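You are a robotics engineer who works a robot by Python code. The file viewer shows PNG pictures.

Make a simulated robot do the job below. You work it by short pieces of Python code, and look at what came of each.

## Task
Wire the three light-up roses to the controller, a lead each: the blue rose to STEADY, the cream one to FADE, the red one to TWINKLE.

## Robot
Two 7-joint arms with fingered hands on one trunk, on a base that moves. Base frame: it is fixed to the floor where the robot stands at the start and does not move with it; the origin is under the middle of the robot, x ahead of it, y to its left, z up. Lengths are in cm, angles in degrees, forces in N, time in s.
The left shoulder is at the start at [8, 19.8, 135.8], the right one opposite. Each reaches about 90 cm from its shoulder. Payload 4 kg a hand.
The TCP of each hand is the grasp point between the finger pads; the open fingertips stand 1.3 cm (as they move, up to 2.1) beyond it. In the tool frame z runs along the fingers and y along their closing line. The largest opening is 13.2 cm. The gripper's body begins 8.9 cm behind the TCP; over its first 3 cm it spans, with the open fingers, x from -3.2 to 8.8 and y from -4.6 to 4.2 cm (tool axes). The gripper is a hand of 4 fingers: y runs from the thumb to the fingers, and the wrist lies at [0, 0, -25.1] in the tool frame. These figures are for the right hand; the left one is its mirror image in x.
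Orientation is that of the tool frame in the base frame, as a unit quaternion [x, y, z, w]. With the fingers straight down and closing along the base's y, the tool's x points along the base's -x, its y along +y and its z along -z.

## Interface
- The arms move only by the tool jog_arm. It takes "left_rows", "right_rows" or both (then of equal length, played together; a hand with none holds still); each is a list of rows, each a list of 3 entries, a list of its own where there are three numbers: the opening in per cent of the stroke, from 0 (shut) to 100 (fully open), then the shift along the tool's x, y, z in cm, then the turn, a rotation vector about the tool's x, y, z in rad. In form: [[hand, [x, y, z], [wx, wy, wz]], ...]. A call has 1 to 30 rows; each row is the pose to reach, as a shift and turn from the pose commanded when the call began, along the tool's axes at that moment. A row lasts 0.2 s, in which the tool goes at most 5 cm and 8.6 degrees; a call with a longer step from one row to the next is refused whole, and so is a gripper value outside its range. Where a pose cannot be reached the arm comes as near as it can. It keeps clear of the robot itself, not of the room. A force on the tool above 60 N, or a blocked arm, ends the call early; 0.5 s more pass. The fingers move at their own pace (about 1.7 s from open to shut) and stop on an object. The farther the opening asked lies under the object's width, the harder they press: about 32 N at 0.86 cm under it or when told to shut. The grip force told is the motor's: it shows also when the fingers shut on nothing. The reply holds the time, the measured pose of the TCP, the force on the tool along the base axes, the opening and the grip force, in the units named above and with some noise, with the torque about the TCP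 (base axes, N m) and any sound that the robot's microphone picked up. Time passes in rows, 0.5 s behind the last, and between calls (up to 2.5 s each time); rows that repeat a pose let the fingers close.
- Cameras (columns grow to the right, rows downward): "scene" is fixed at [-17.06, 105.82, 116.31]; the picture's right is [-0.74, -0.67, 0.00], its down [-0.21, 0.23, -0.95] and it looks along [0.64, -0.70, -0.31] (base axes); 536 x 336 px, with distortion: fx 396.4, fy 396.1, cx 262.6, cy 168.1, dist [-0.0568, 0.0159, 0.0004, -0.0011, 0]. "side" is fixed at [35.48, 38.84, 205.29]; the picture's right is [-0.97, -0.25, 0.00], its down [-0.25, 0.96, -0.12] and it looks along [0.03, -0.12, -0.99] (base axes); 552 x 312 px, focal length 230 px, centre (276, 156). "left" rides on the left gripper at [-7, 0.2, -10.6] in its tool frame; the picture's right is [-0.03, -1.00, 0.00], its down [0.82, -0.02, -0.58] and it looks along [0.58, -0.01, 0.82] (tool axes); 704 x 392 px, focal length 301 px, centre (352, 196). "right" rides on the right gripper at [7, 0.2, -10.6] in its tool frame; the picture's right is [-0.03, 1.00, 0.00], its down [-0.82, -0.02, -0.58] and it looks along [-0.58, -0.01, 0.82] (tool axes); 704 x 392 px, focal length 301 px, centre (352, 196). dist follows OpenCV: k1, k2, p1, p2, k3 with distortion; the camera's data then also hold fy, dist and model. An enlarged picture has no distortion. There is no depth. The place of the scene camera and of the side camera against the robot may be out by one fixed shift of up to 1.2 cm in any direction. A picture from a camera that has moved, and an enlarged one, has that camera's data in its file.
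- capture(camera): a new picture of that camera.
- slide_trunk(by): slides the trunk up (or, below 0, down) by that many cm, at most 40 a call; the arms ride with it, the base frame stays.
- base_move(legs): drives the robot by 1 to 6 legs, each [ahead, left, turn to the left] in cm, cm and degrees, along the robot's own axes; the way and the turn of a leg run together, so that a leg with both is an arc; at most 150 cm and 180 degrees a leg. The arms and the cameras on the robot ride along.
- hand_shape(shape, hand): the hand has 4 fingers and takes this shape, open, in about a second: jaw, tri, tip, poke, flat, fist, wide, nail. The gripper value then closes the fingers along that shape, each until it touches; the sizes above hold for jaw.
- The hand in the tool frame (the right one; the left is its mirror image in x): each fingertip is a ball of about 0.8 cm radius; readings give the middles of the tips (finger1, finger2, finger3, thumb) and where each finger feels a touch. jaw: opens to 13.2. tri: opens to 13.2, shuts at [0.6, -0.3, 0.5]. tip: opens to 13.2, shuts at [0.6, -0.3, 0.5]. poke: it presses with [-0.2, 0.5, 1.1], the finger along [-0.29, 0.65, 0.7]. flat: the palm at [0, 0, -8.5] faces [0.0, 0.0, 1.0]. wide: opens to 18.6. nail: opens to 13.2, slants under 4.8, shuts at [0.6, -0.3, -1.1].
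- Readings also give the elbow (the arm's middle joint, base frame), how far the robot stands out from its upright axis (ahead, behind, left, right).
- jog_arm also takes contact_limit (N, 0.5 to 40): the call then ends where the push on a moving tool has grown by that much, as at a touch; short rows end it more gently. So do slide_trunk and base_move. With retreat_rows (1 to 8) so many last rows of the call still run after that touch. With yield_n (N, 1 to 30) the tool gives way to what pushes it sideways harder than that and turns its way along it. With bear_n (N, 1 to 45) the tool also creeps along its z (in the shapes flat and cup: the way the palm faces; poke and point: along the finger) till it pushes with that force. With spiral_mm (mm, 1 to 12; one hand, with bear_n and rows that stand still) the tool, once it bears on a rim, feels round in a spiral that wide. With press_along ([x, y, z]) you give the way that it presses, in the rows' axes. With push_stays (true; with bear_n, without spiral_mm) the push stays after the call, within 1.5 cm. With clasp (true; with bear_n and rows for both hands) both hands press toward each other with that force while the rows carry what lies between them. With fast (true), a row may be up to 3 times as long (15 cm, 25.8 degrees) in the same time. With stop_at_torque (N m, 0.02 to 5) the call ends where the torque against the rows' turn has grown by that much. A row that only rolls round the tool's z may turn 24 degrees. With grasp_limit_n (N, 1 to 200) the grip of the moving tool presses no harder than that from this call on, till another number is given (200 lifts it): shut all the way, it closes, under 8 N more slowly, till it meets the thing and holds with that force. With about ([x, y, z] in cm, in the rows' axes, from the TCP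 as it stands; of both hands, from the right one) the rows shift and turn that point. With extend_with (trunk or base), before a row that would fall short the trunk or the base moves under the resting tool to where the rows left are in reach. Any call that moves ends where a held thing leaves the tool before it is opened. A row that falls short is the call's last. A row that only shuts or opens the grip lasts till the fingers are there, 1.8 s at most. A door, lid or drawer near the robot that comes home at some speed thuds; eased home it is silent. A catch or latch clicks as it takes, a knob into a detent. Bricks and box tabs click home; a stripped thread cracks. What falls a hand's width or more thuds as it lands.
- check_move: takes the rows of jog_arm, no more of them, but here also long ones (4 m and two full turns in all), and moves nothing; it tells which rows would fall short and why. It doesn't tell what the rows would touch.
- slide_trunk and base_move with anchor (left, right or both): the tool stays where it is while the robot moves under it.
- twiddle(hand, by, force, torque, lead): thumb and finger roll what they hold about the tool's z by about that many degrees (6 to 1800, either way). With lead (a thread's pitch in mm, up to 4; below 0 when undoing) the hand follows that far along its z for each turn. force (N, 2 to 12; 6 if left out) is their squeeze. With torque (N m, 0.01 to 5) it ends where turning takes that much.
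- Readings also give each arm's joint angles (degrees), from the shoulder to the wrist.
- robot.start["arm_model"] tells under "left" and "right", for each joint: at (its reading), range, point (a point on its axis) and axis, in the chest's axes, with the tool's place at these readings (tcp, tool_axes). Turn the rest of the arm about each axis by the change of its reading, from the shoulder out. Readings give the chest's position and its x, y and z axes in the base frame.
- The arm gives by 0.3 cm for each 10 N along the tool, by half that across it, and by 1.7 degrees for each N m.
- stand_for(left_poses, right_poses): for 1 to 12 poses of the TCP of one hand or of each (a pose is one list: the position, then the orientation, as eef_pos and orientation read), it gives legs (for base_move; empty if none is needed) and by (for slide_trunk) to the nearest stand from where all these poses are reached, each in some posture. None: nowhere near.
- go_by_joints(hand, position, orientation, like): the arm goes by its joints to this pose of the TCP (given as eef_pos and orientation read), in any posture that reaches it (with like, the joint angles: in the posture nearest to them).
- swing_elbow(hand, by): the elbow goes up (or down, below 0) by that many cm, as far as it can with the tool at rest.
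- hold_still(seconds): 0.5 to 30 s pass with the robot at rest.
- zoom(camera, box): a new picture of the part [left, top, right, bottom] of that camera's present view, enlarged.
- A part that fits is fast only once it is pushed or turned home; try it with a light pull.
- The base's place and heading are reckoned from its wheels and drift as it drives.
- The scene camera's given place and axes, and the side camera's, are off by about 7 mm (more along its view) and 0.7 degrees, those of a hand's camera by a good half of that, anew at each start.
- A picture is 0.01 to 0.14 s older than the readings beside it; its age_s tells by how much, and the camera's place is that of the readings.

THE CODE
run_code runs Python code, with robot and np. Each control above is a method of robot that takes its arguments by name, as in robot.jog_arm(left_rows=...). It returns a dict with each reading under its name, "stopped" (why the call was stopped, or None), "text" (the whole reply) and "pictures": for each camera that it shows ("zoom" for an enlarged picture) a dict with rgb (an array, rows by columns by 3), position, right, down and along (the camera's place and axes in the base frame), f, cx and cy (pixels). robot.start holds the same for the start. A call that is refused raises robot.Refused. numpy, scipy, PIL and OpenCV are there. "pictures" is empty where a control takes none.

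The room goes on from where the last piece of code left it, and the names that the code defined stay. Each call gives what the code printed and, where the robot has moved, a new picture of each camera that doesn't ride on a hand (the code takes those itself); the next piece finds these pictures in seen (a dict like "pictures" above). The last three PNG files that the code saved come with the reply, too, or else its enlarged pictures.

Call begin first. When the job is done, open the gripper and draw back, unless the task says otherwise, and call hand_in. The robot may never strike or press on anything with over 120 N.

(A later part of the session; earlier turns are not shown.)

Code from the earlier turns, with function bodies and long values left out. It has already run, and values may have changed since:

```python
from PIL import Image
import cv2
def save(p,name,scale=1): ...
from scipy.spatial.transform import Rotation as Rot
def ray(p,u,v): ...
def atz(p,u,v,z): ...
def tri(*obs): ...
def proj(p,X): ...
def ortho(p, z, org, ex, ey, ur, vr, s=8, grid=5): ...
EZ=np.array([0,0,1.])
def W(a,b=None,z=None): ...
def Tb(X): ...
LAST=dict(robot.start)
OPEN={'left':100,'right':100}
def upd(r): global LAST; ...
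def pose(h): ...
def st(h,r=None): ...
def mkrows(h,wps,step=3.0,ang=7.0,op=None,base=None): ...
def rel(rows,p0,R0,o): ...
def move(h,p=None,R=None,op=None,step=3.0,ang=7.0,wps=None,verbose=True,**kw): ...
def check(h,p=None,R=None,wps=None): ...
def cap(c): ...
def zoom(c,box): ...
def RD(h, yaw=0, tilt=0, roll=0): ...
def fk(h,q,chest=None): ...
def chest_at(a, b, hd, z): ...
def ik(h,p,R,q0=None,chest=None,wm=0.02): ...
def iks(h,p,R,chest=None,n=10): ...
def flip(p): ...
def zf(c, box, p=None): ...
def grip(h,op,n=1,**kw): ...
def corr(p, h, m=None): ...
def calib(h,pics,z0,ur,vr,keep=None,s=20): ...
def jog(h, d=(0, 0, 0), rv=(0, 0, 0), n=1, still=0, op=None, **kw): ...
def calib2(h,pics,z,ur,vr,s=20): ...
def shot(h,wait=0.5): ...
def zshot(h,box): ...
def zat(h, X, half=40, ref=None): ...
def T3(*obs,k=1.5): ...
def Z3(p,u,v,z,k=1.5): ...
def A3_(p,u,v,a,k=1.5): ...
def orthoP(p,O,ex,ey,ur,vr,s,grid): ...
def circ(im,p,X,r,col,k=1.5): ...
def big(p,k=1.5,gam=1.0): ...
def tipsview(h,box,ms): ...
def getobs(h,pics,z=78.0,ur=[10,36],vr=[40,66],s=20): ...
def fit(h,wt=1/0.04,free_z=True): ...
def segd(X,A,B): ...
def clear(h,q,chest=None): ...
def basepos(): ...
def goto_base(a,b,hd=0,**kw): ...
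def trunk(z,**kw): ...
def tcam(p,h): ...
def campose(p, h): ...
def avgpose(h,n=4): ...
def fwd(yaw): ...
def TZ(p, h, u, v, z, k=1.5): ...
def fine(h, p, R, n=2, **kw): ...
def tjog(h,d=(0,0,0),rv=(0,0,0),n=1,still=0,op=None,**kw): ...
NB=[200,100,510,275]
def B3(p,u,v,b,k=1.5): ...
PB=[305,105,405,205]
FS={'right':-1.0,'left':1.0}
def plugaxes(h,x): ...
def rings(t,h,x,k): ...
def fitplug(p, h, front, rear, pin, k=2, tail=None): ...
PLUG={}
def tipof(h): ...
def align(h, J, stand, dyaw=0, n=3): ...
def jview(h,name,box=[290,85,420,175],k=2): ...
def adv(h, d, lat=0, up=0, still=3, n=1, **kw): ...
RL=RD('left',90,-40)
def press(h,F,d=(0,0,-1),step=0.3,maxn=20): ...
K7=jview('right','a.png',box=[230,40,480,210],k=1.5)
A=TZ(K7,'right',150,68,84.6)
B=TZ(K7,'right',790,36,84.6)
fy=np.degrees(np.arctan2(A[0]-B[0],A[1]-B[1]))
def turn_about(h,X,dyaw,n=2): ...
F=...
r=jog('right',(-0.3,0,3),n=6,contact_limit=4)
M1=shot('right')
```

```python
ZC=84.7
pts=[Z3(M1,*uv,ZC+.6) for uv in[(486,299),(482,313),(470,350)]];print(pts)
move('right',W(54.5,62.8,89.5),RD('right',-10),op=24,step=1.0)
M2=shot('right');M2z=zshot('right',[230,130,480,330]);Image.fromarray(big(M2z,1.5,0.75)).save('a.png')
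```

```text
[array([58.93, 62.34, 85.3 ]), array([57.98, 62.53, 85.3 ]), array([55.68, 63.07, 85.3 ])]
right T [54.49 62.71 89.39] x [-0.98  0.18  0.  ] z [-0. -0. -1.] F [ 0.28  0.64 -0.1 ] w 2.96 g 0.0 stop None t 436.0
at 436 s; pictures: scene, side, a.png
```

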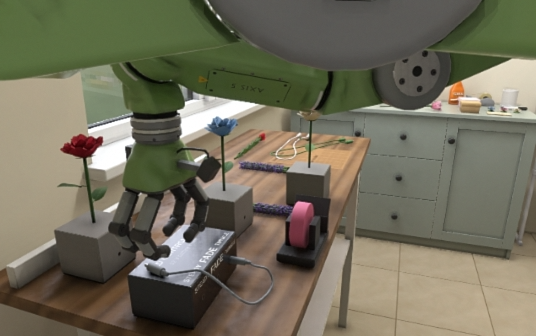

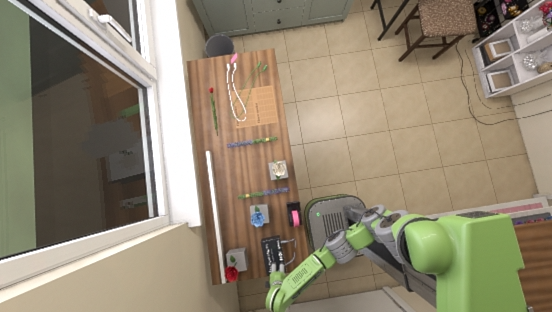

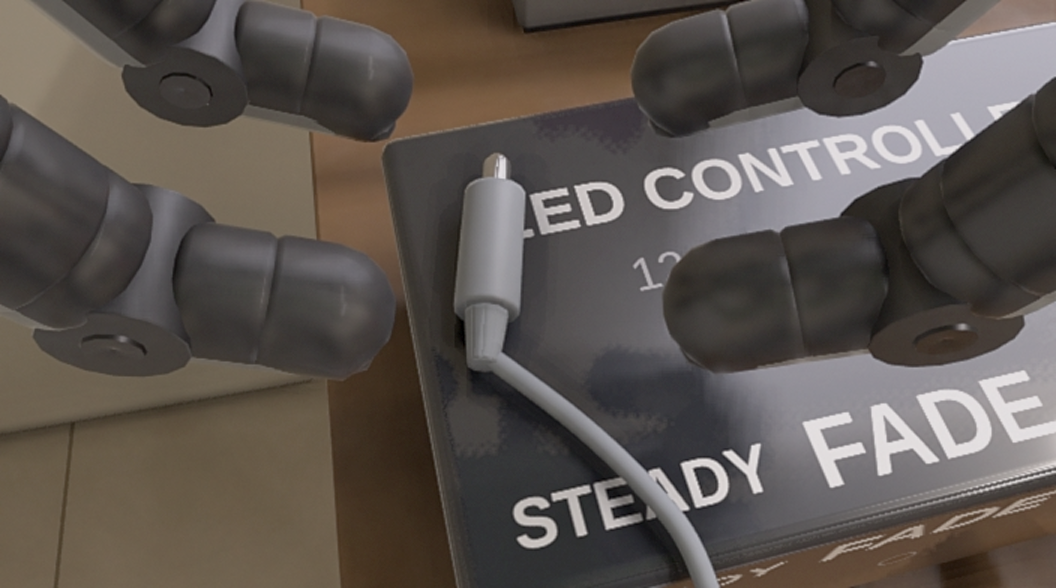

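```python
def aimplug(h,p,sh,re,z,back=1.7,dz=0,k=1.5,n=4,op=None):
    S=TZ(p,h,*sh,z,k);E=TZ(p,h,*re,z,k);d=S-E;L=np.linalg.norm(d);d/=L
    ang=np.arctan2(FS[h]*d[1],FS[h]*d[0]);c=S-d*(back+1.8)
    print('S',S,'len',L,'turn',np.degrees(ang),'shift',c[:2])
    return tjog(h,(c[0],c[1],dz),(0,0,np.degrees(ang)),n=n,still=2,op=op)
aimplug('right',M2z,(495,188),(487,310),ZC+.6,dz=3.4,n=6,op=35);st('right');print(LAST['right_fingertips'])
M3=shot('right',0);M3z=zshot('right',[190,100,520,300]);Image.fromarray(big(M3z,1.5,0.75)).save('a.png')
```

```text
S [-3.63  0.5   4.14] len 2.7414647192544725 turn 3.4643580823781037 shift [-0.13  0.71]
right T [54.77 63.47 85.99] x [-0.97  0.24  0.  ] z [-0. -0. -1.] F [ 0.17  0.14 -0.1 ] w 4.73 g 0.1 stop None t 438.4
[[1.85, 3.09, -1.08], [-1.82, 3.04, -1.0], [-1.86, -3.14, -1.0], [1.8, -3.09, -1.08]]
at 438 s; pictures: scene, side, a.png
```

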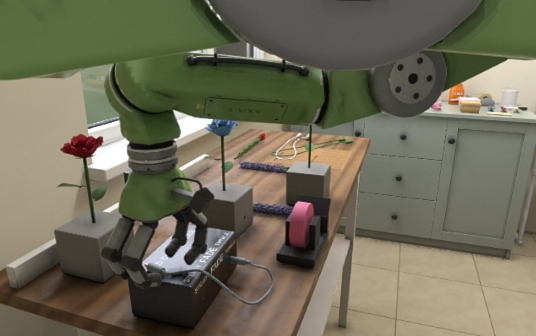

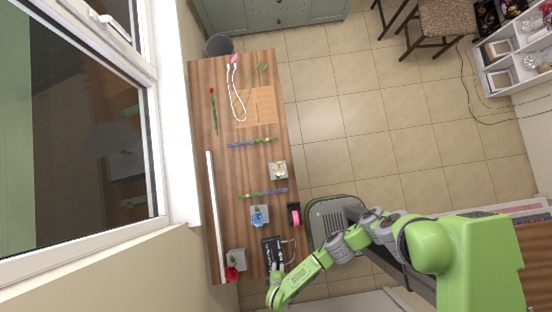

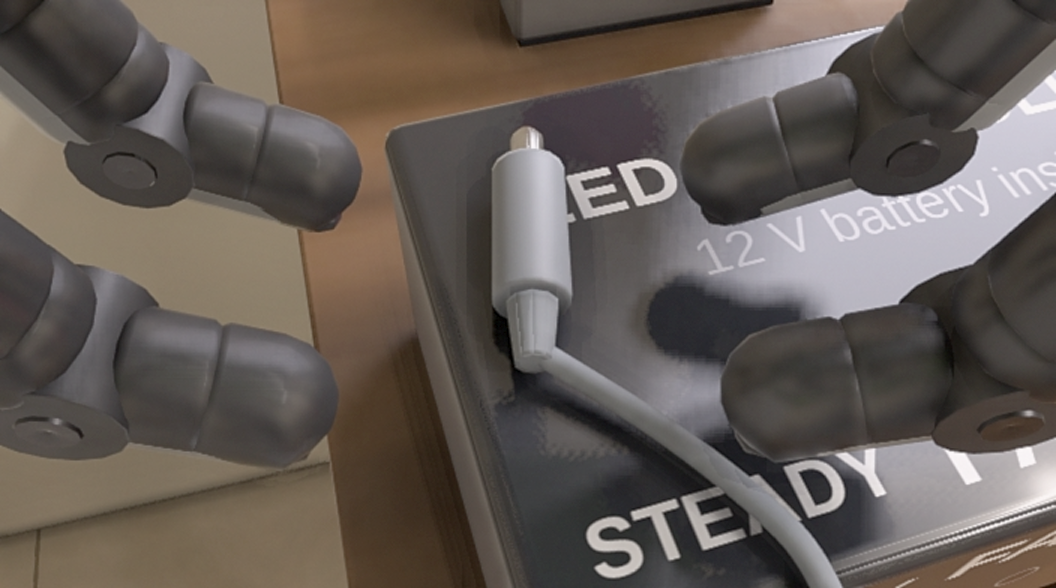

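```python
def touchdown(h,F=1.5,step=0.15,maxn=14):
    for i in range(maxn):
        r=tjog(h,(0,0,step),still=3)
        print('  td',r[h+'_eef_pos'][2],r[h+'_mean force'],r.get(h+'_touch'))
        if r[h+'_mean force'][2]>F: break
tjog('right',(0,0,0.6),n=2)
touchdown('right')
M4z=zshot('right',[190,100,520,300]);Image.fromarray(big(M4z,1.5,0.75)).save('a.png')
```

```text
td 85.19 [0.14, -0.15, -0.23] None
  td 85.23 [-0.04, 0.36, -0.2] None
  td 85.08 [0.02, -0.18, -0.12] None
  td 84.84 [-0.09, 0.33, 0.03] None
  td 84.72 [-0.14, -0.42, 0.91] [None, None, [-1.77, -2.63, -0.22], None]
  td 84.57 [-0.42, 0.07, 2.38] [None, None, [-1.76, -2.7, -0.26], None]
at 445 s; pictures: scene, side, a.png
```

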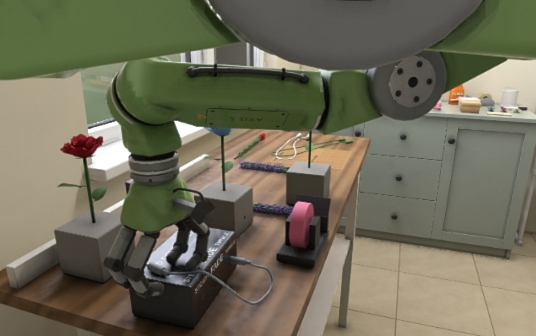

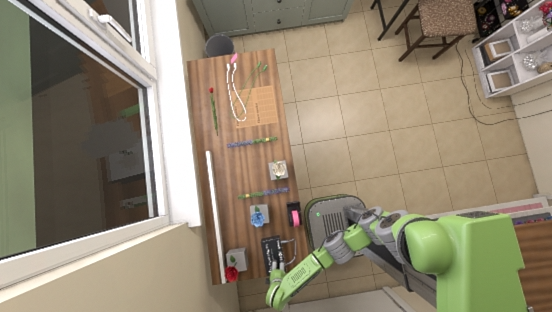

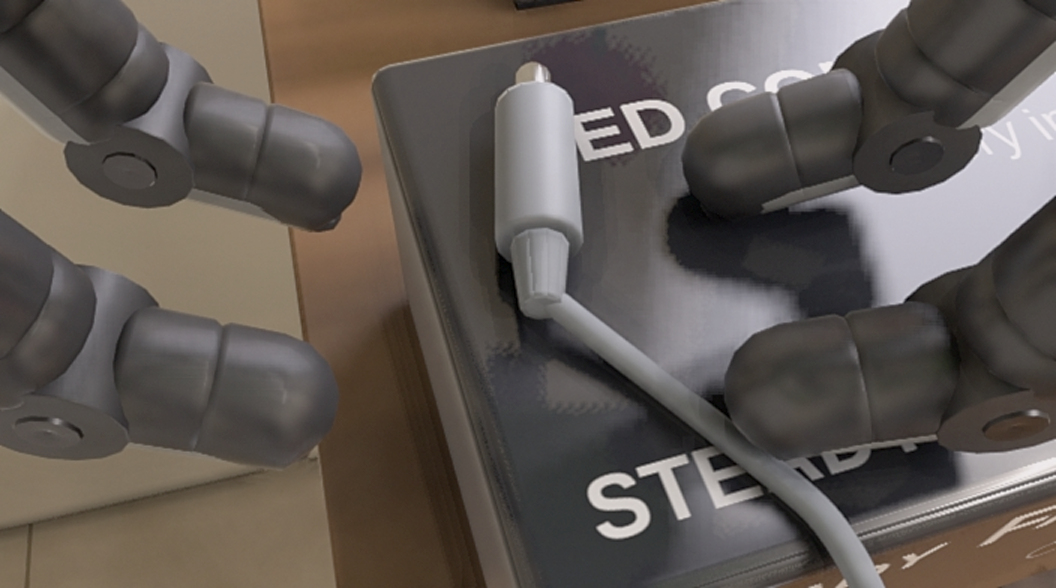

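```python
pts=[TZ(M4z,'right',*uv,85.55) for uv in[(534,100),(539,240)]];print(pts)
tjog('right',(pts[0][0]+3.5,pts[0][1]-0.15,-0.15),n=2)
ims=[]
for op in(28,22,16,12):
    r=grip('right',op,n=2);print(op,Tb(r['right_wrist_force']),r['right_fingertips'],r.get('right_touch'))
    ims.append(big(zshot('right',[230,100,480,300]),1,0.75))
Image.fromarray(np.vstack([np.hstack(ims[:2]),np.hstack(ims[2:])])).save('a.png')
```

```text
[array([-3.37, -0.21, -0.85]), array([-0.65, -0.19, -0.86])]
28 [-0.76 -0.76  0.2 ] [[1.82, 2.48, -1.14], [-1.79, 2.52, -1.2], [-1.78, -2.56, -1.16], [1.78, -2.59, -1.11]] None
22 [-0.25  1.19 -0.4 ] [[1.8, 2.22, -1.16], [-1.69, 2.34, -1.07], [-1.82, -2.11, -1.14], [1.82, -2.19, -1.07]] None
16 [ 0.32 -0.03 -0.5 ] [[1.74, 1.71, -1.1], [-1.8, 1.79, -1.13], [-1.81, -1.84, -1.15], [1.84, -1.72, -1.1]] None
12 [ 0.54 -0.01  0.  ] [[1.81, 1.48, -1.08], [-1.75, 1.64, -1.04], [-1.84, -1.55, -1.19], [1.75, -1.61, -1.15]] None
at 451 s; pictures: scene, side, a.png
```

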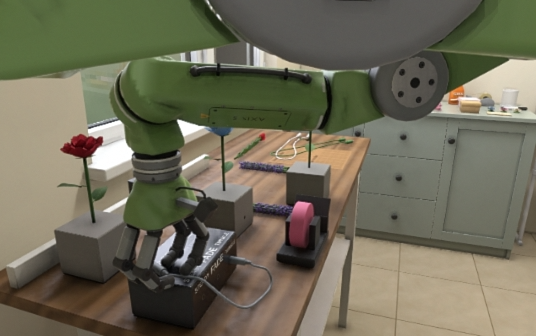

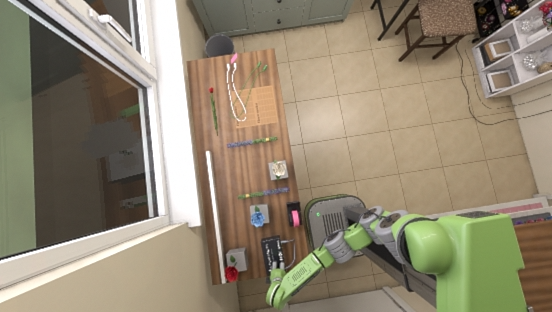

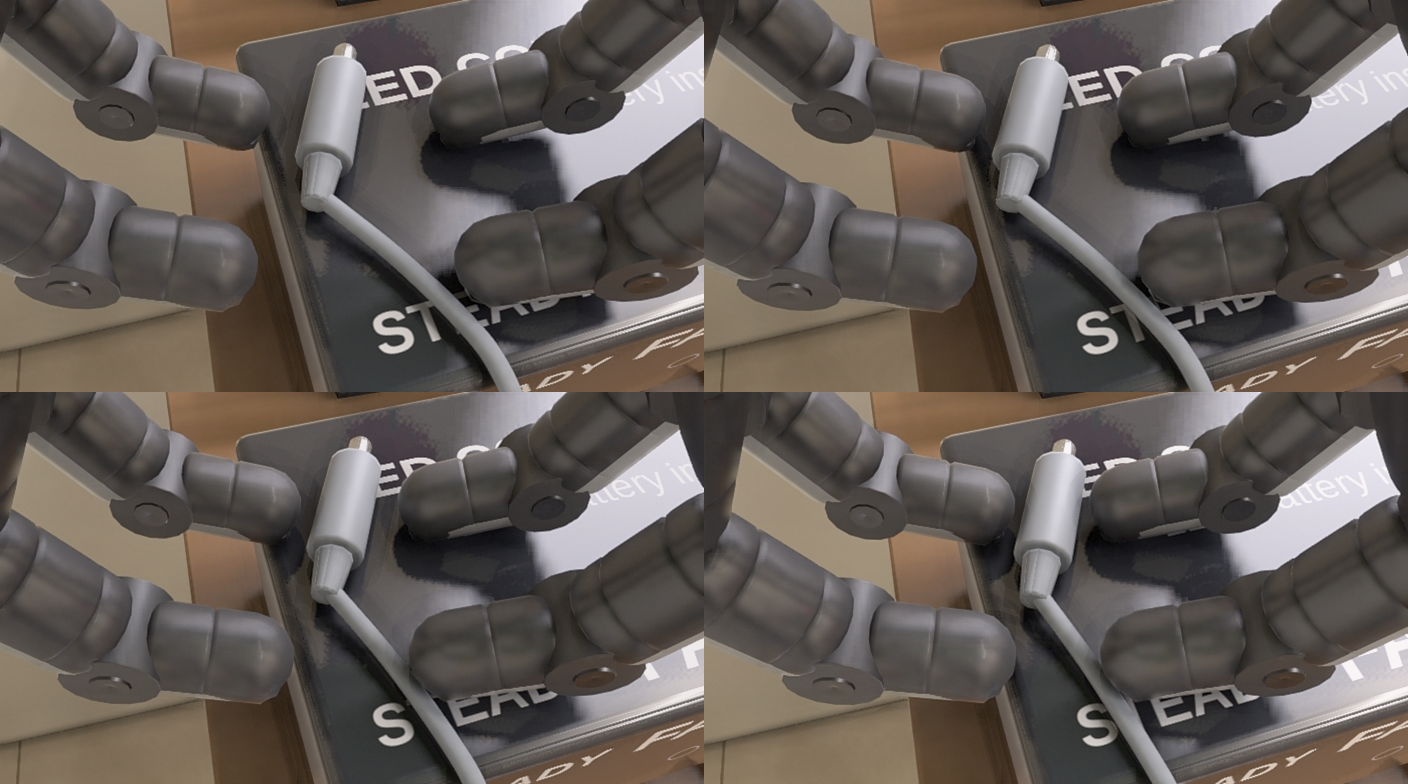

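```python
def shutlift(h,lift=1.6):
    OPEN[h]=0
    r=upd(robot.jog_arm(**{h+'_rows':[[0,[0,0,0],[0,0,0]]]*3},grasp_limit_n=5,bear_n=3));print(r['stopped'],r[h+'_gripper_force'],r[h+'_fingertips'],r.get(h+'_touch'))
    r=tjog(h,(0,0,-lift),n=3,still=3);print(r['stopped'],r[h+'_gripper_force'],r[h+'_fingertips'],r.get(h+'_touch'))
def firm(h,gs=(10,18,26)):
    for g in gs:
        r=grip(h,0,n=4,grasp_limit_n=g);print(g,r['stopped'],r[h+'_gripper_force'],r[h+'_fingertips'],r.get(h+'_touch'))
        if r['stopped']: break
touchdown('right',F=1.5,step=0.08,maxn=4)
shutlift('right',1.0)
Image.fromarray(big(zshot('right',NB),1.5,0.75)).save('a.png')
firm('right')
Q3=zshot('right',PB);Image.fromarray(big(Q3,2,0.7)).save('b.png')
```

```text
td 84.81 [-0.16, 0.26, 0.93] [None, [-1.85, 1.66, -0.26], None, None]
  td 84.78 [-0.25, -0.22, 3.03] [None, [-1.87, 1.67, -0.38], [-1.77, -1.48, -0.29], [1.92, -1.62, -0.27]]
None 3.7 [[1.81, 0.59, -1.01], [-1.76, 1.39, -1.06], [-1.82, -1.42, -1.1], [1.79, -0.83, -1.0]] [[1.75, 0.66, -0.19], None, None, [1.82, -0.47, -0.25]]
None 5.4 [[1.81, 0.59, -1.01], [-1.79, 1.15, -1.21], [-1.75, -1.14, -1.06], [1.79, -0.83, -1.0]] [None, [-1.86, 0.55, -0.94], [-1.75, -0.64, -1.0], None]
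10 None 10.4 [[1.81, 0.59, -1.01], [-1.76, 1.05, -1.2], [-1.85, -1.09, -1.22], [1.79, -0.83, -1.0]] [None, [-1.91, 0.62, -0.98], [-1.79, -0.59, -1.0], None]
18 None 18.1 [[1.81, 0.59, -1.01], [-1.83, 1.04, -1.21], [-1.85, -1.09, -1.22], [1.91, -0.74, -0.99]] [None, [-1.78, 0.48, -0.95], [-1.83, -0.6, -0.98], None]
26 None 25.5 [[1.74, 0.49, -1.16], [-1.83, 1.04, -1.21], [-1.85, -1.09, -1.22], [1.91, -0.74, -0.99]] [None, [-1.75, 0.37, -0.85], [-1.77, -0.66, -0.88], None]
at 458 s; pictures: scene, side, a.png, b.png
```

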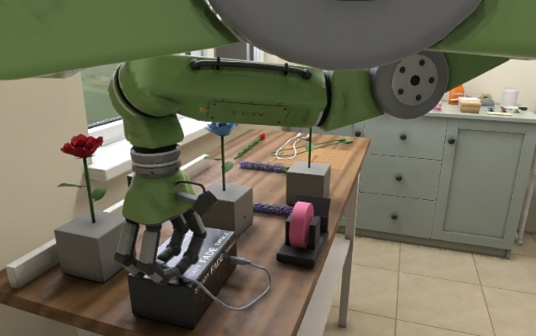

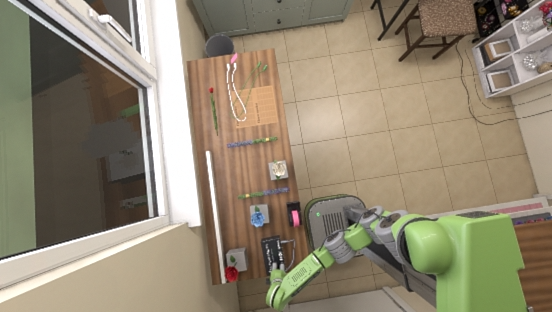

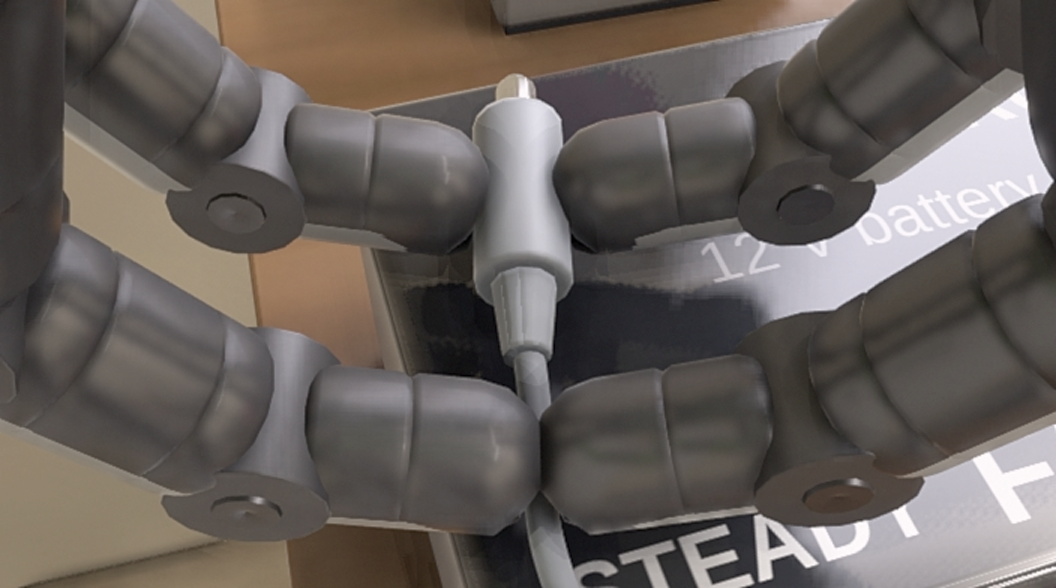

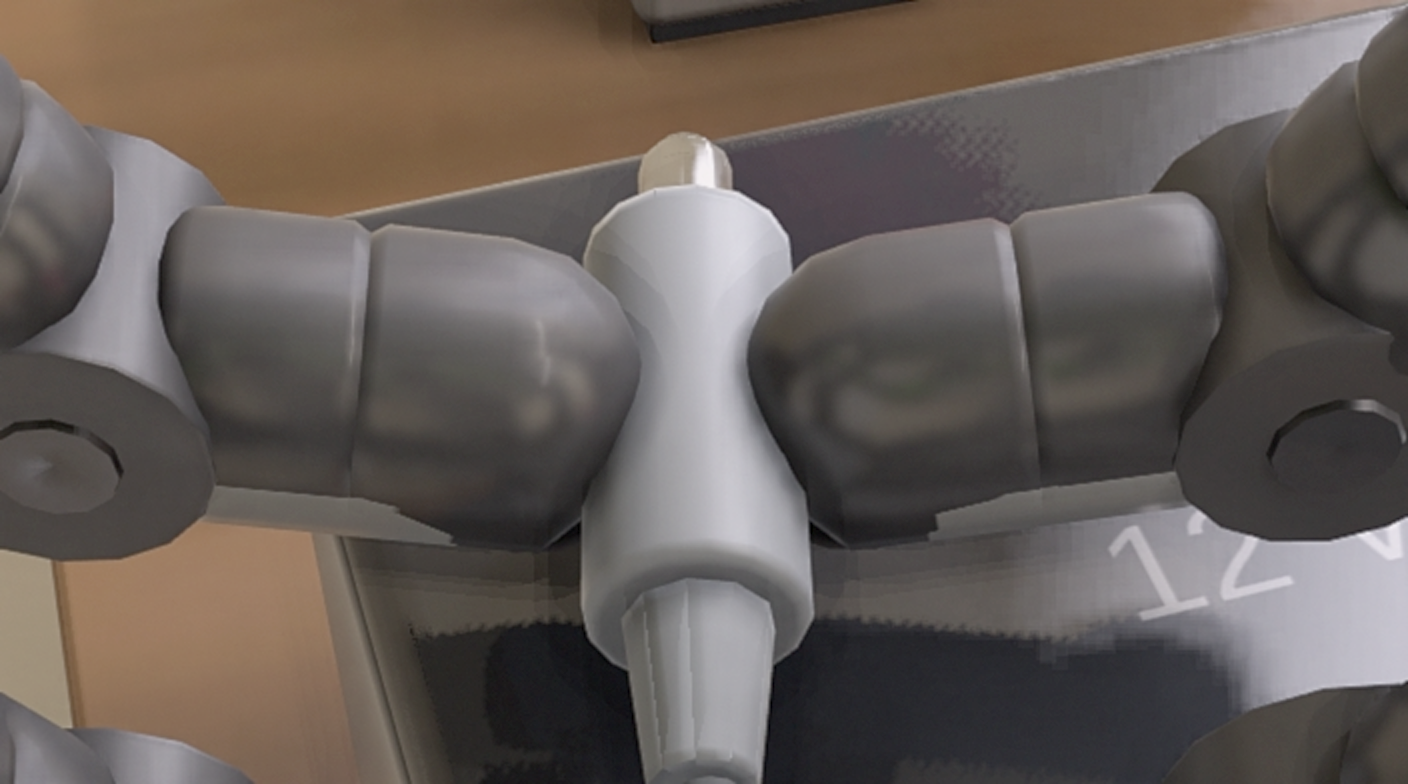

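```python
PLUG['right'],im=fitplug(Q3,'right',(585,791,186),(581,813,600),(685,132))
move('right',wps=[(W(54.5,62,89),None),(W(55,54,90),RD('right',45))],step=0.8,ang=4)
def profile(h,name):
    upd(robot.hold_still(seconds=0.5));p,R=pose(h)
    Sx=cap('scene');u,v=proj(Sx,p+R@np.array([FS[h]*1.5,0,-0.9]));Q=zoom('scene',[u-45,v-28,u+45,v+28]);im=big(Q,2,0.7)
    for dz in(-1.8,0,):
        a=(proj(Q,p+R@np.array([FS[h]*6,0,dz]))+.5)*2-.5;b=(proj(Q,p+R@np.array([-FS[h]*3,0,dz]))+.5)*2-.5
        cv2.line(im,tuple(np.round(a).astype(int)),tuple(np.round(b).astype(int)),(255,255,0),1,cv2.LINE_AA)
    print('slope of tool x',np.degrees(np.arctan2(*(b-a)[::-1])));Image.fromarray(im).save(name);return Q
profile('right','a.png')
Q4=zshot('right',PB);Image.fromarray(big(Q4,2,0.7)).save('b.png')
```

```text
shoulder [-3.27 -0.02 -0.68] yaw,pitch [-0.34 -1.13] tip [-4.22 -0.02 -0.66] res [-0.37  0.35 -1.   -0.33  0.33  1.07  0.    1.09  1.99 -0.38]
right T [55.24 54.03 89.9 ] x [-0.7  -0.71 -0.  ] z [ 0.  0. -1.] F [0.92 0.37 0.2 ] w 0.0 g 26.1 stop None t 462.9
slope of tool x -10.696870127708264
at 463 s; pictures: scene, side, a.png, b.png
```

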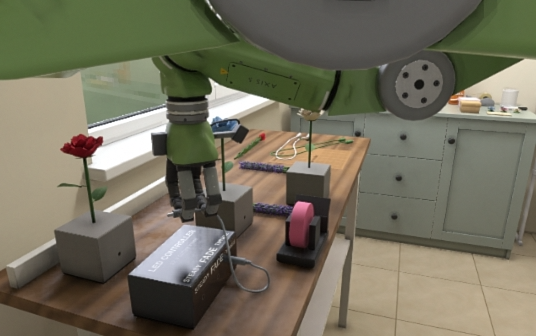

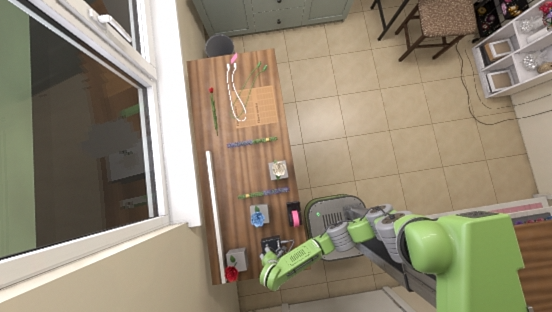

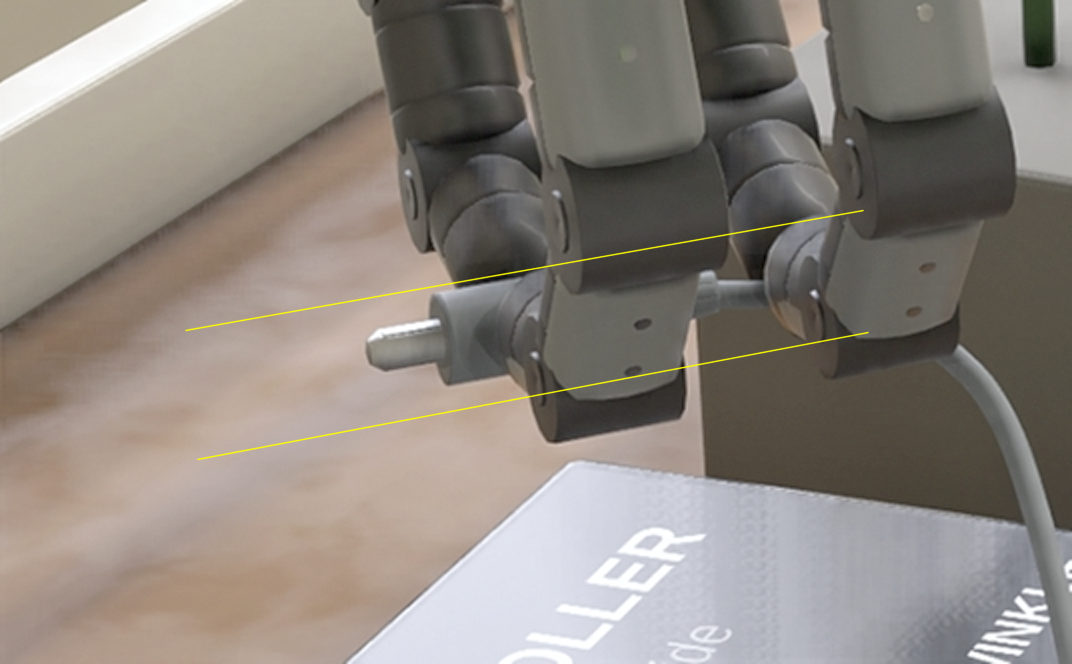

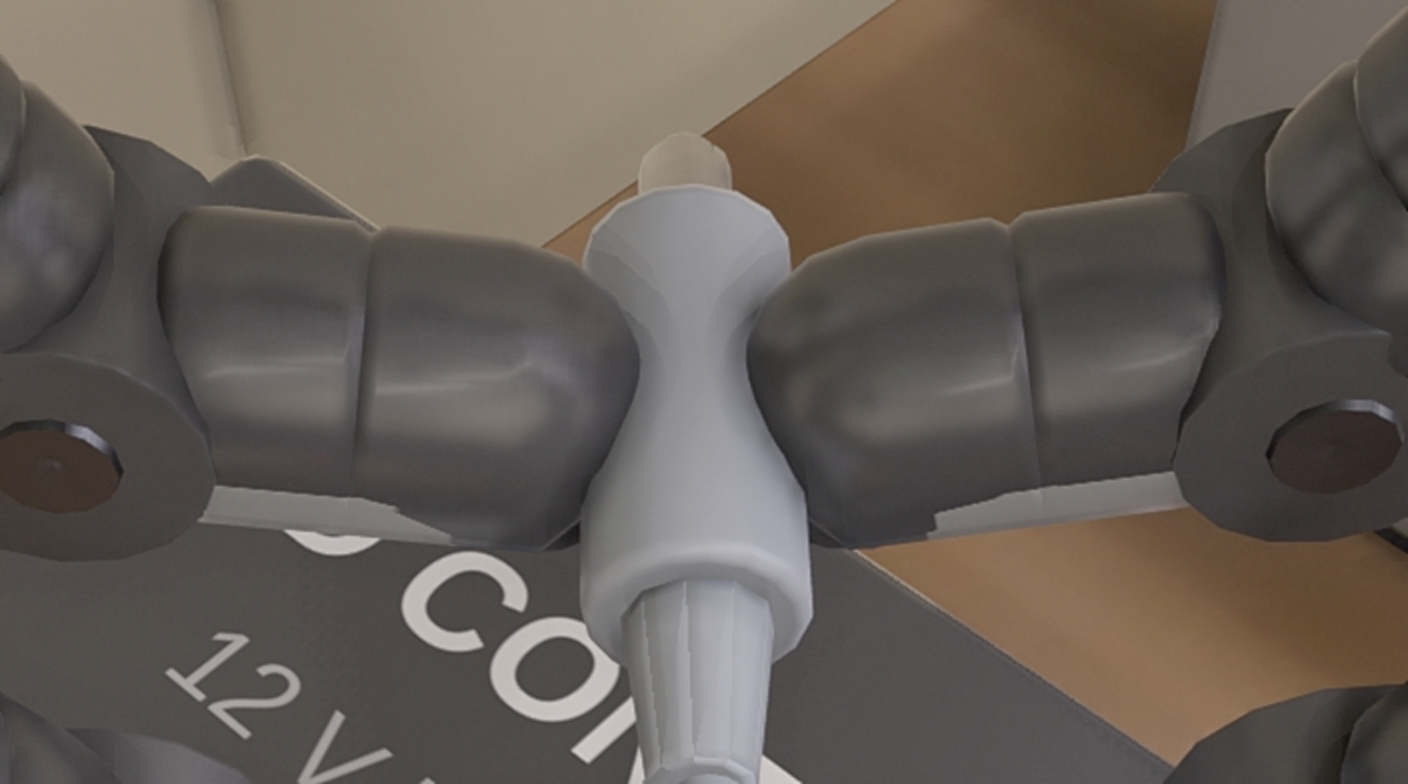

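```python
move('right',W(55,51,90),RD('right',0),step=0.8,ang=5)
trunk(129.5,anchor='right');st('right');st('left')
move('right',wps=[(W(60,51,89),RD('right')),(W(62.5,55.5,88.5),RD('right'))],step=0.6,contact_limit=4)
print(LAST['right_joint angles'],clear('right',LAST['right_joint angles']))
N1=shot('right');Image.fromarray(big(N1,1.5,0.75)).save('a.png')
N1z=zshot('right',[220,130,490,330]);Image.fromarray(big(N1z,1.5,0.75)).save('b.png')
save(zoom('scene',[40,130,300,335]),'c.png',1.6)
```

```text
right T [54.74 50.97 90.06] x [-1. -0.  0.] z [-0. -0. -1.] F [ 0.45  0.03 -0.6 ] w 0.0 g 25.8 stop None t 465.8
chest 130.85 None
right T [55.   51.   90.13] x [-1. -0.  0.] z [-0. -0. -1.] F [-0.76 -0.76  0.1 ] w 0.0 g 25.7 stop None t 467.4
left T [56.3  88.93 94.44] x [ 0.16  0.89 -0.42] z [-0.08 -0.42 -0.91] F [0.07 0.41 0.  ] w 0.22 g 0.0 stop None t 467.4
right T [62.48 55.51 88.38] x [-1.  0. -0.] z [ 0. -0. -1.] F [-1.06 -0.96 -0.2 ] w 0.0 g 26.3 stop None t 472.0
[-16.1, 9.3, 53.9, 40.7, 47.4, -130.5, -26.4] {'cream': np.float64(25.4), 'blue': np.float64(11.6), 'red': np.float64(2.5)}
at 473 s; pictures: scene, side, a.png, b.png, c.png
```

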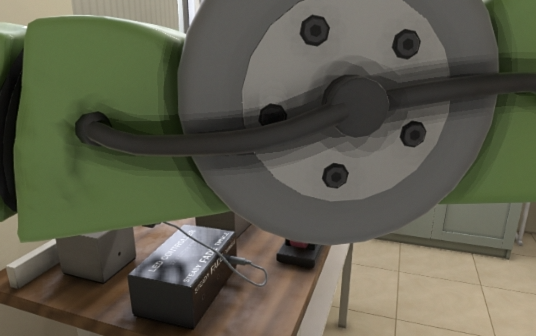

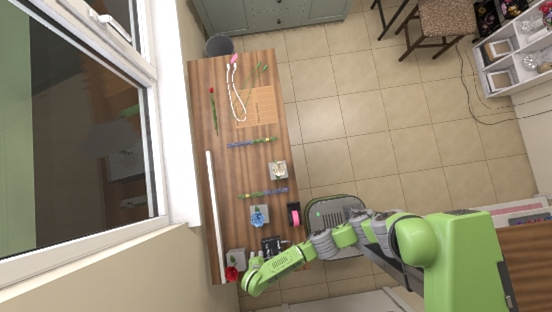

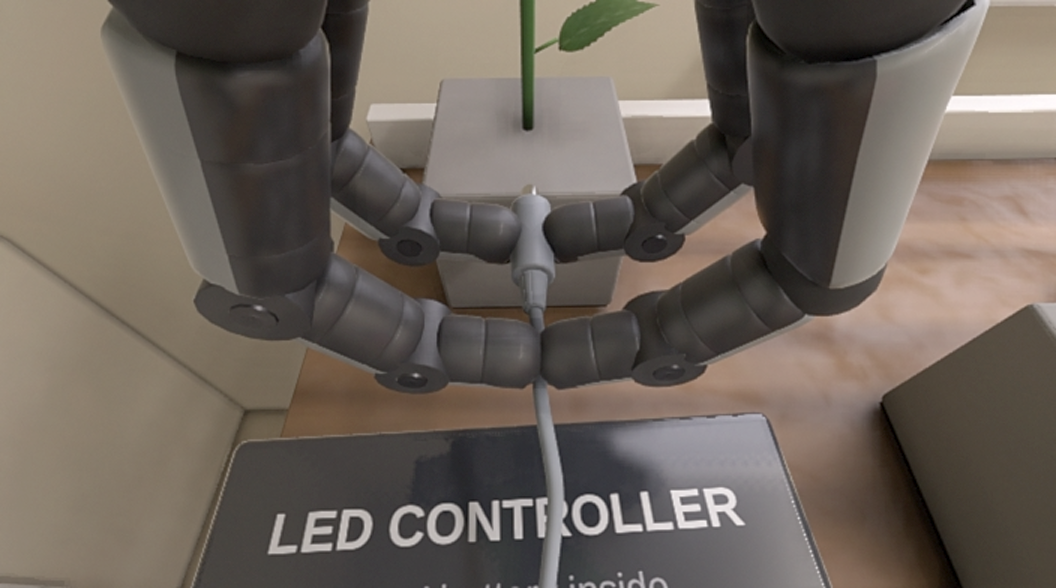

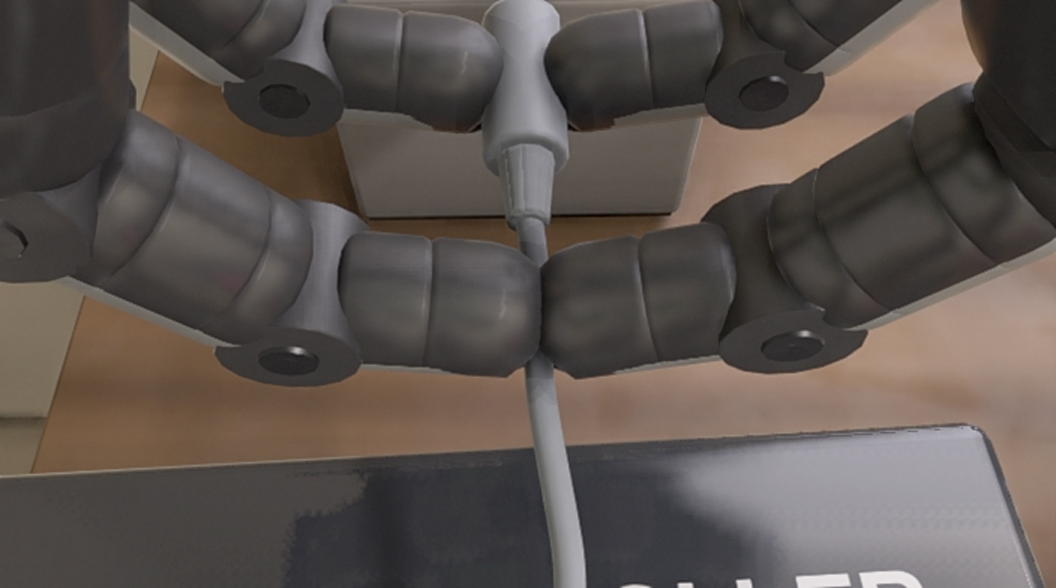

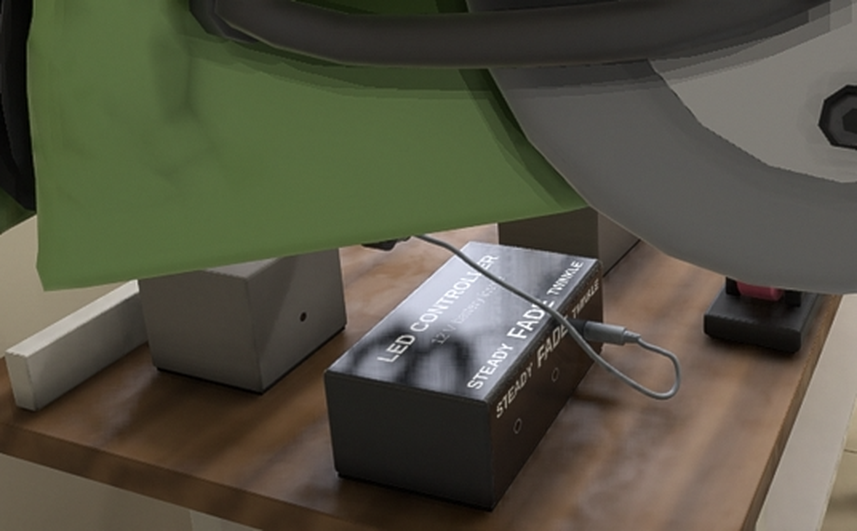

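```python
print('pot foot',TZ(N1z,'right',372,219,78),TZ(N1z,'right',672,216,78))
print('pot top edge',TZ(N1,'right',424,190,86.5),TZ(N1,'right',637,188,86.5))
print('ctrl back',[TZ(N1z,'right',*uv,84.85) for uv in[(40,474),(500,450),(960,427)]])
print(Tb(campose(N1z,'right')[0]))
```

```text
pot foot [-7.19  4.11 10.53] [-7.08 -4.37 10.52]
pot top edge [-7.23  4.14  2.03] [-7.11 -4.4   2.02]
ctrl back [array([2.1 , 7.76, 3.68]), array([1.88, 0.45, 3.67]), array([ 1.67, -7.03,  3.66])]
[62.39 55.43 88.52]
at 473 s; pictures: none, as the robot has not moved
```

```python
tjog('right',(-1.7,-0.13,0),(0,0,0.5),n=3)
p,R=pose('right')
r=jog('right',(0,0,-(p[2]-80.65)),n=20,still=2,contact_limit=4);st('right');print(LAST.get('right_touch'),LAST['right_joint angles'],clear('right',LAST['right_joint angles']))
N2=jview('right','a.png',box=[230,40,480,210],k=1.5)
save(shot('right',0),'b.png',1.5)
save(zoom('side',[210,235,290,295]),'c.png',1.6)
```

```text
right T [64.05 55.27 80.5 ] x [-1.    0.01 -0.01] z [ 0.01  0.01 -1.  ] F [-0.01  0.22  0.  ] w 0.0 g 25.5 stop None t 478.2
[None, [-1.83, 0.46, -0.97], [-1.94, -0.45, -0.92], None] [-15.5, 16.7, 38.0, 38.0, 37.1, -112.8, -36.9] {'cream': np.float64(24.6), 'blue': np.float64(10.0), 'red': np.float64(2.4)}
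tip px [519.14 292.45]
at 478 s; pictures: scene, side, a.png, b.png, c.png
```

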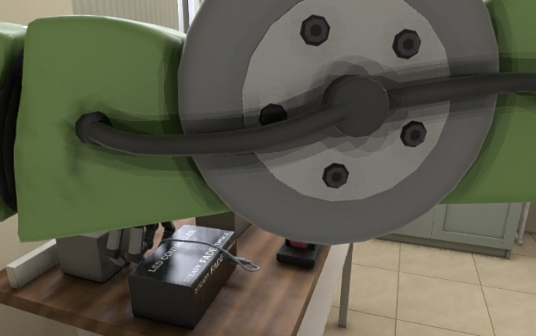

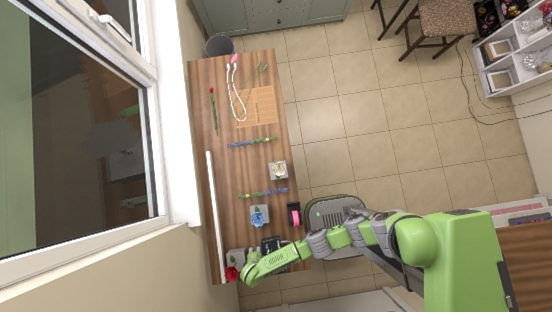

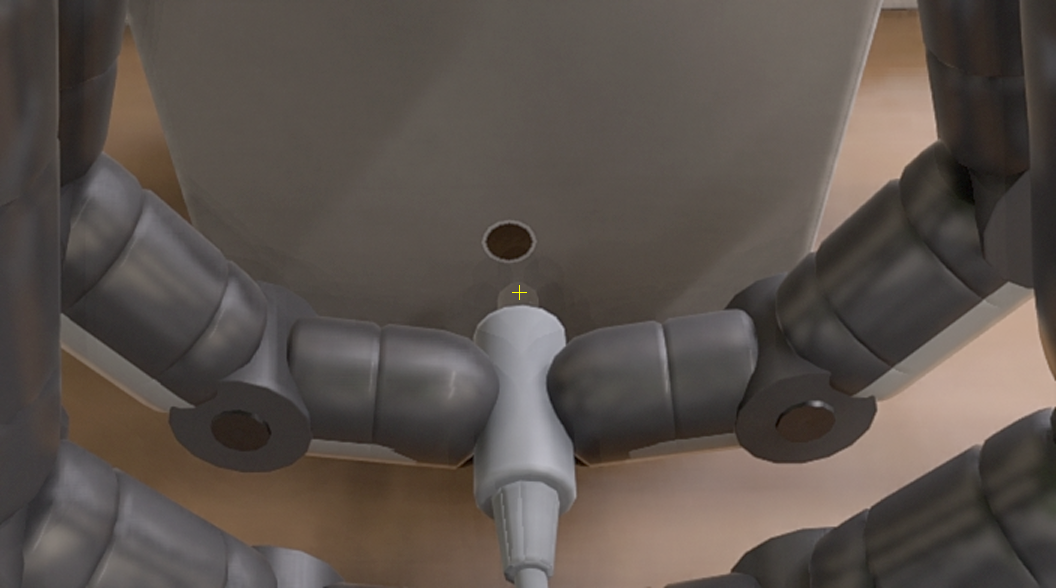

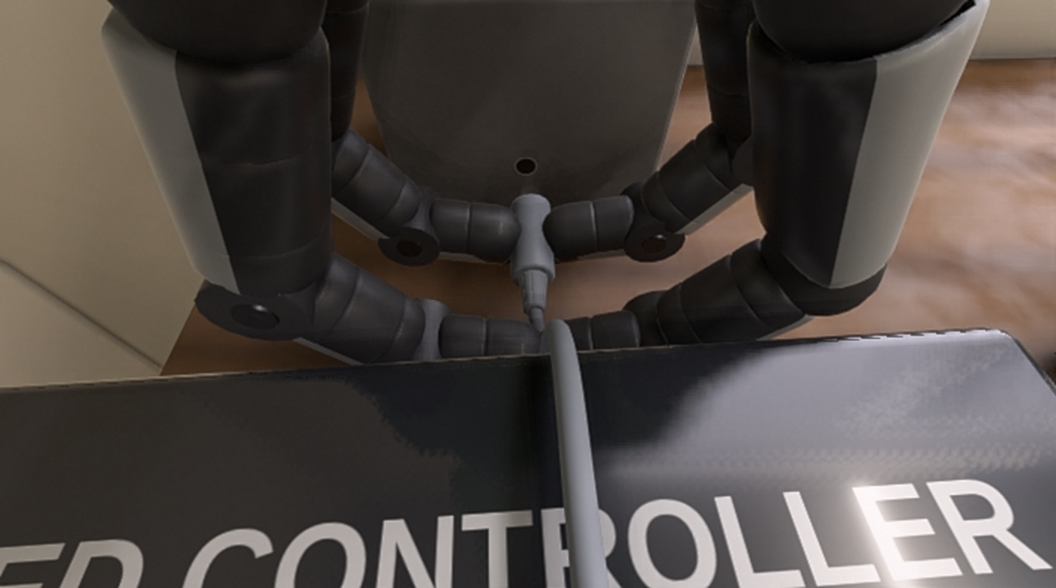

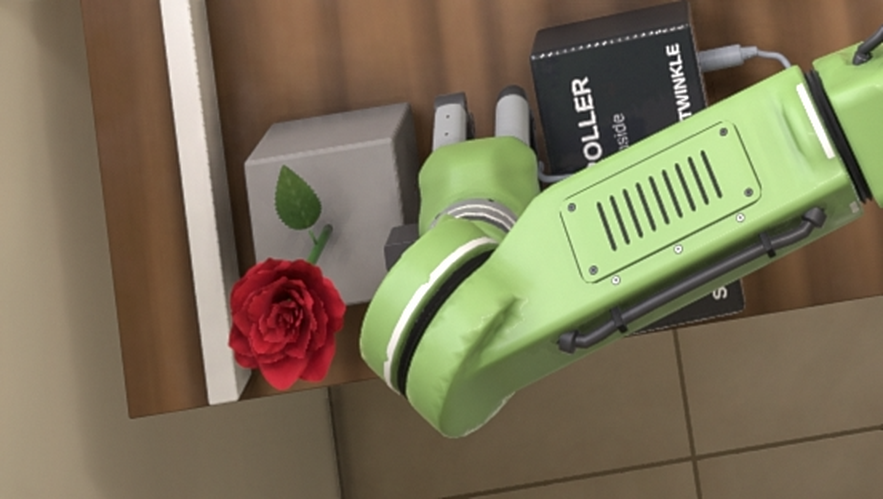

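```python
def TX(p,h,u,v,x,k=1.5):
    t=tcam(p,h);o,d=ray(t,(u+.5)/k-.5,(v+.5)/k-.5);return o+d*(x-o[0])/d[0]
print([TZ(N2,'right',509.5,241,z) for z in(81.1,81.3,81.5)],TX(N2,'right',509.5,241,-5.3))
print('foot',TZ(N2,'right',400,458,78),TZ(N2,'right',640,456,78))
J=TX(N2,'right',509.5,241,-5.25);print(J,tipof('right'))
align('right',J,0.35);st('right')
N3=jview('right','a.png')
```

```text
[array([-5.52,  0.08, -0.49]), array([-5.27,  0.09, -0.69]), array([-5.02,  0.09, -0.89])] [-5.3   0.09 -0.66]
foot [-4.05  1.9   2.62] [-3.98 -1.96  2.6 ]
[-5.25  0.09 -0.7 ] [-4.22 -0.02 -0.66]
right T [64.79 55.32 80.58] x [-1.    0.01 -0.  ] z [ 0.  0. -1.] F [0.53 0.21 0.1 ] w 0.0 g 26.0 stop None t 479.3
tip px [683.29 346.22]
at 479 s; pictures: scene, side, a.png
```

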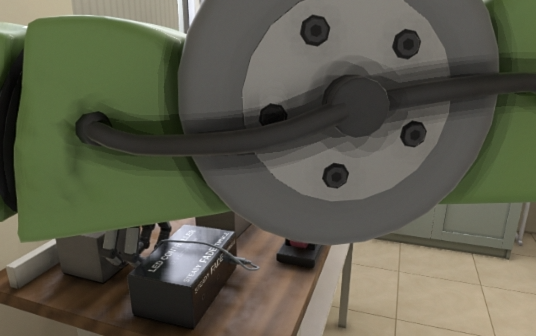

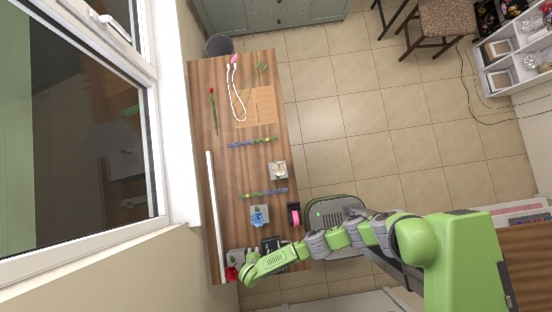

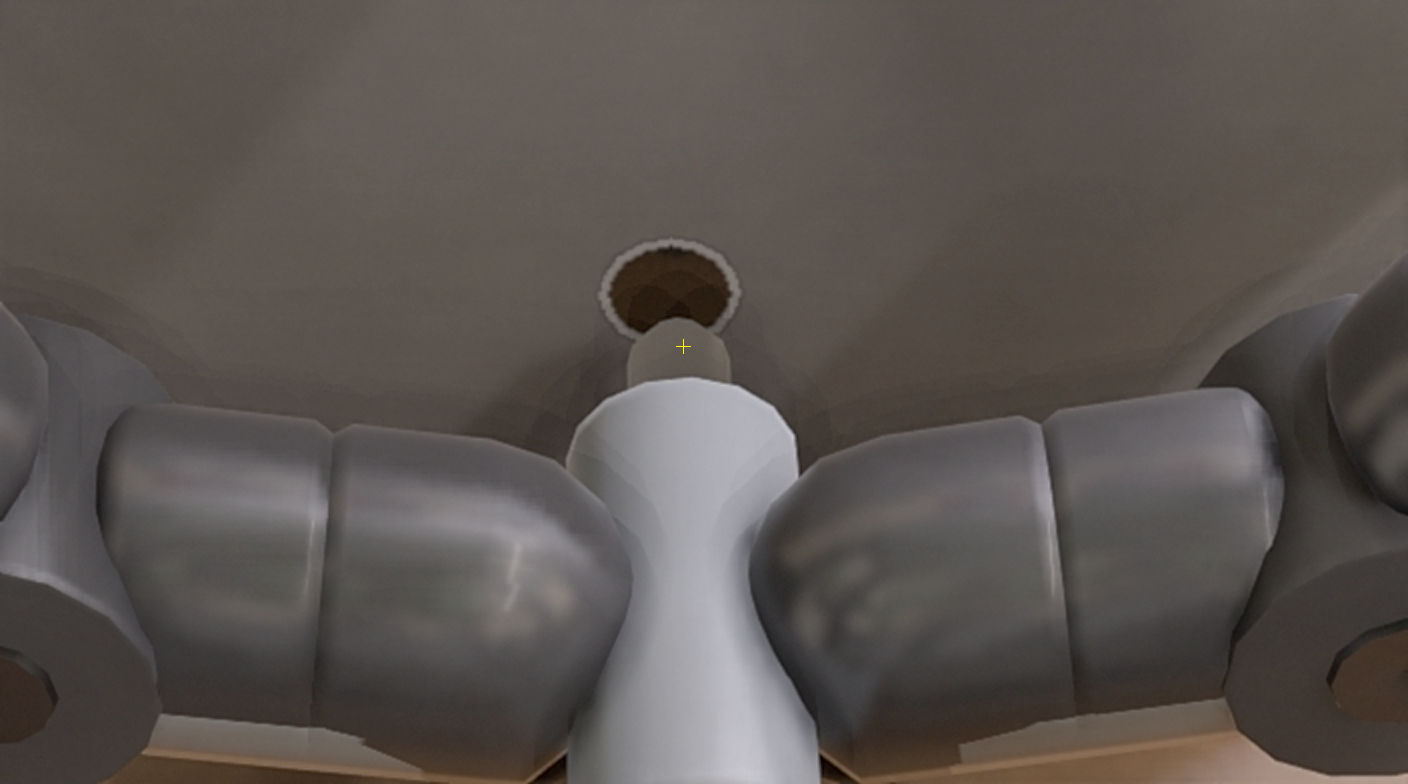

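```python
F=adv('right',0.25,0.04,0)
for i in range(7):
    F=adv('right',0.13)
    if F[0]<-3: break
N4=jview('right','a.png')
```

```text
T [64.97 55.38 80.69] F [-0.23  0.28  0.04] g 25.6  
T [65.18 55.38 80.62] F [-0.04  0.21  0.31] g 26.0  
T [65.17 55.58 80.51] F [-0.87 -1.15 -0.09] g 25.8  
T [65.38 55.43 80.57] F [-2.32 -0.94 -1.42] g 26.1  
T [65.24 55.42 80.49] F [-2.83 -0.83 -1.41] g 25.8  
T [65.47 55.39 80.54] F [-4.92 -0.54 -0.84] g 26.3  
tip px [683.29 346.22]
at 485 s; pictures: scene, side, a.png
```

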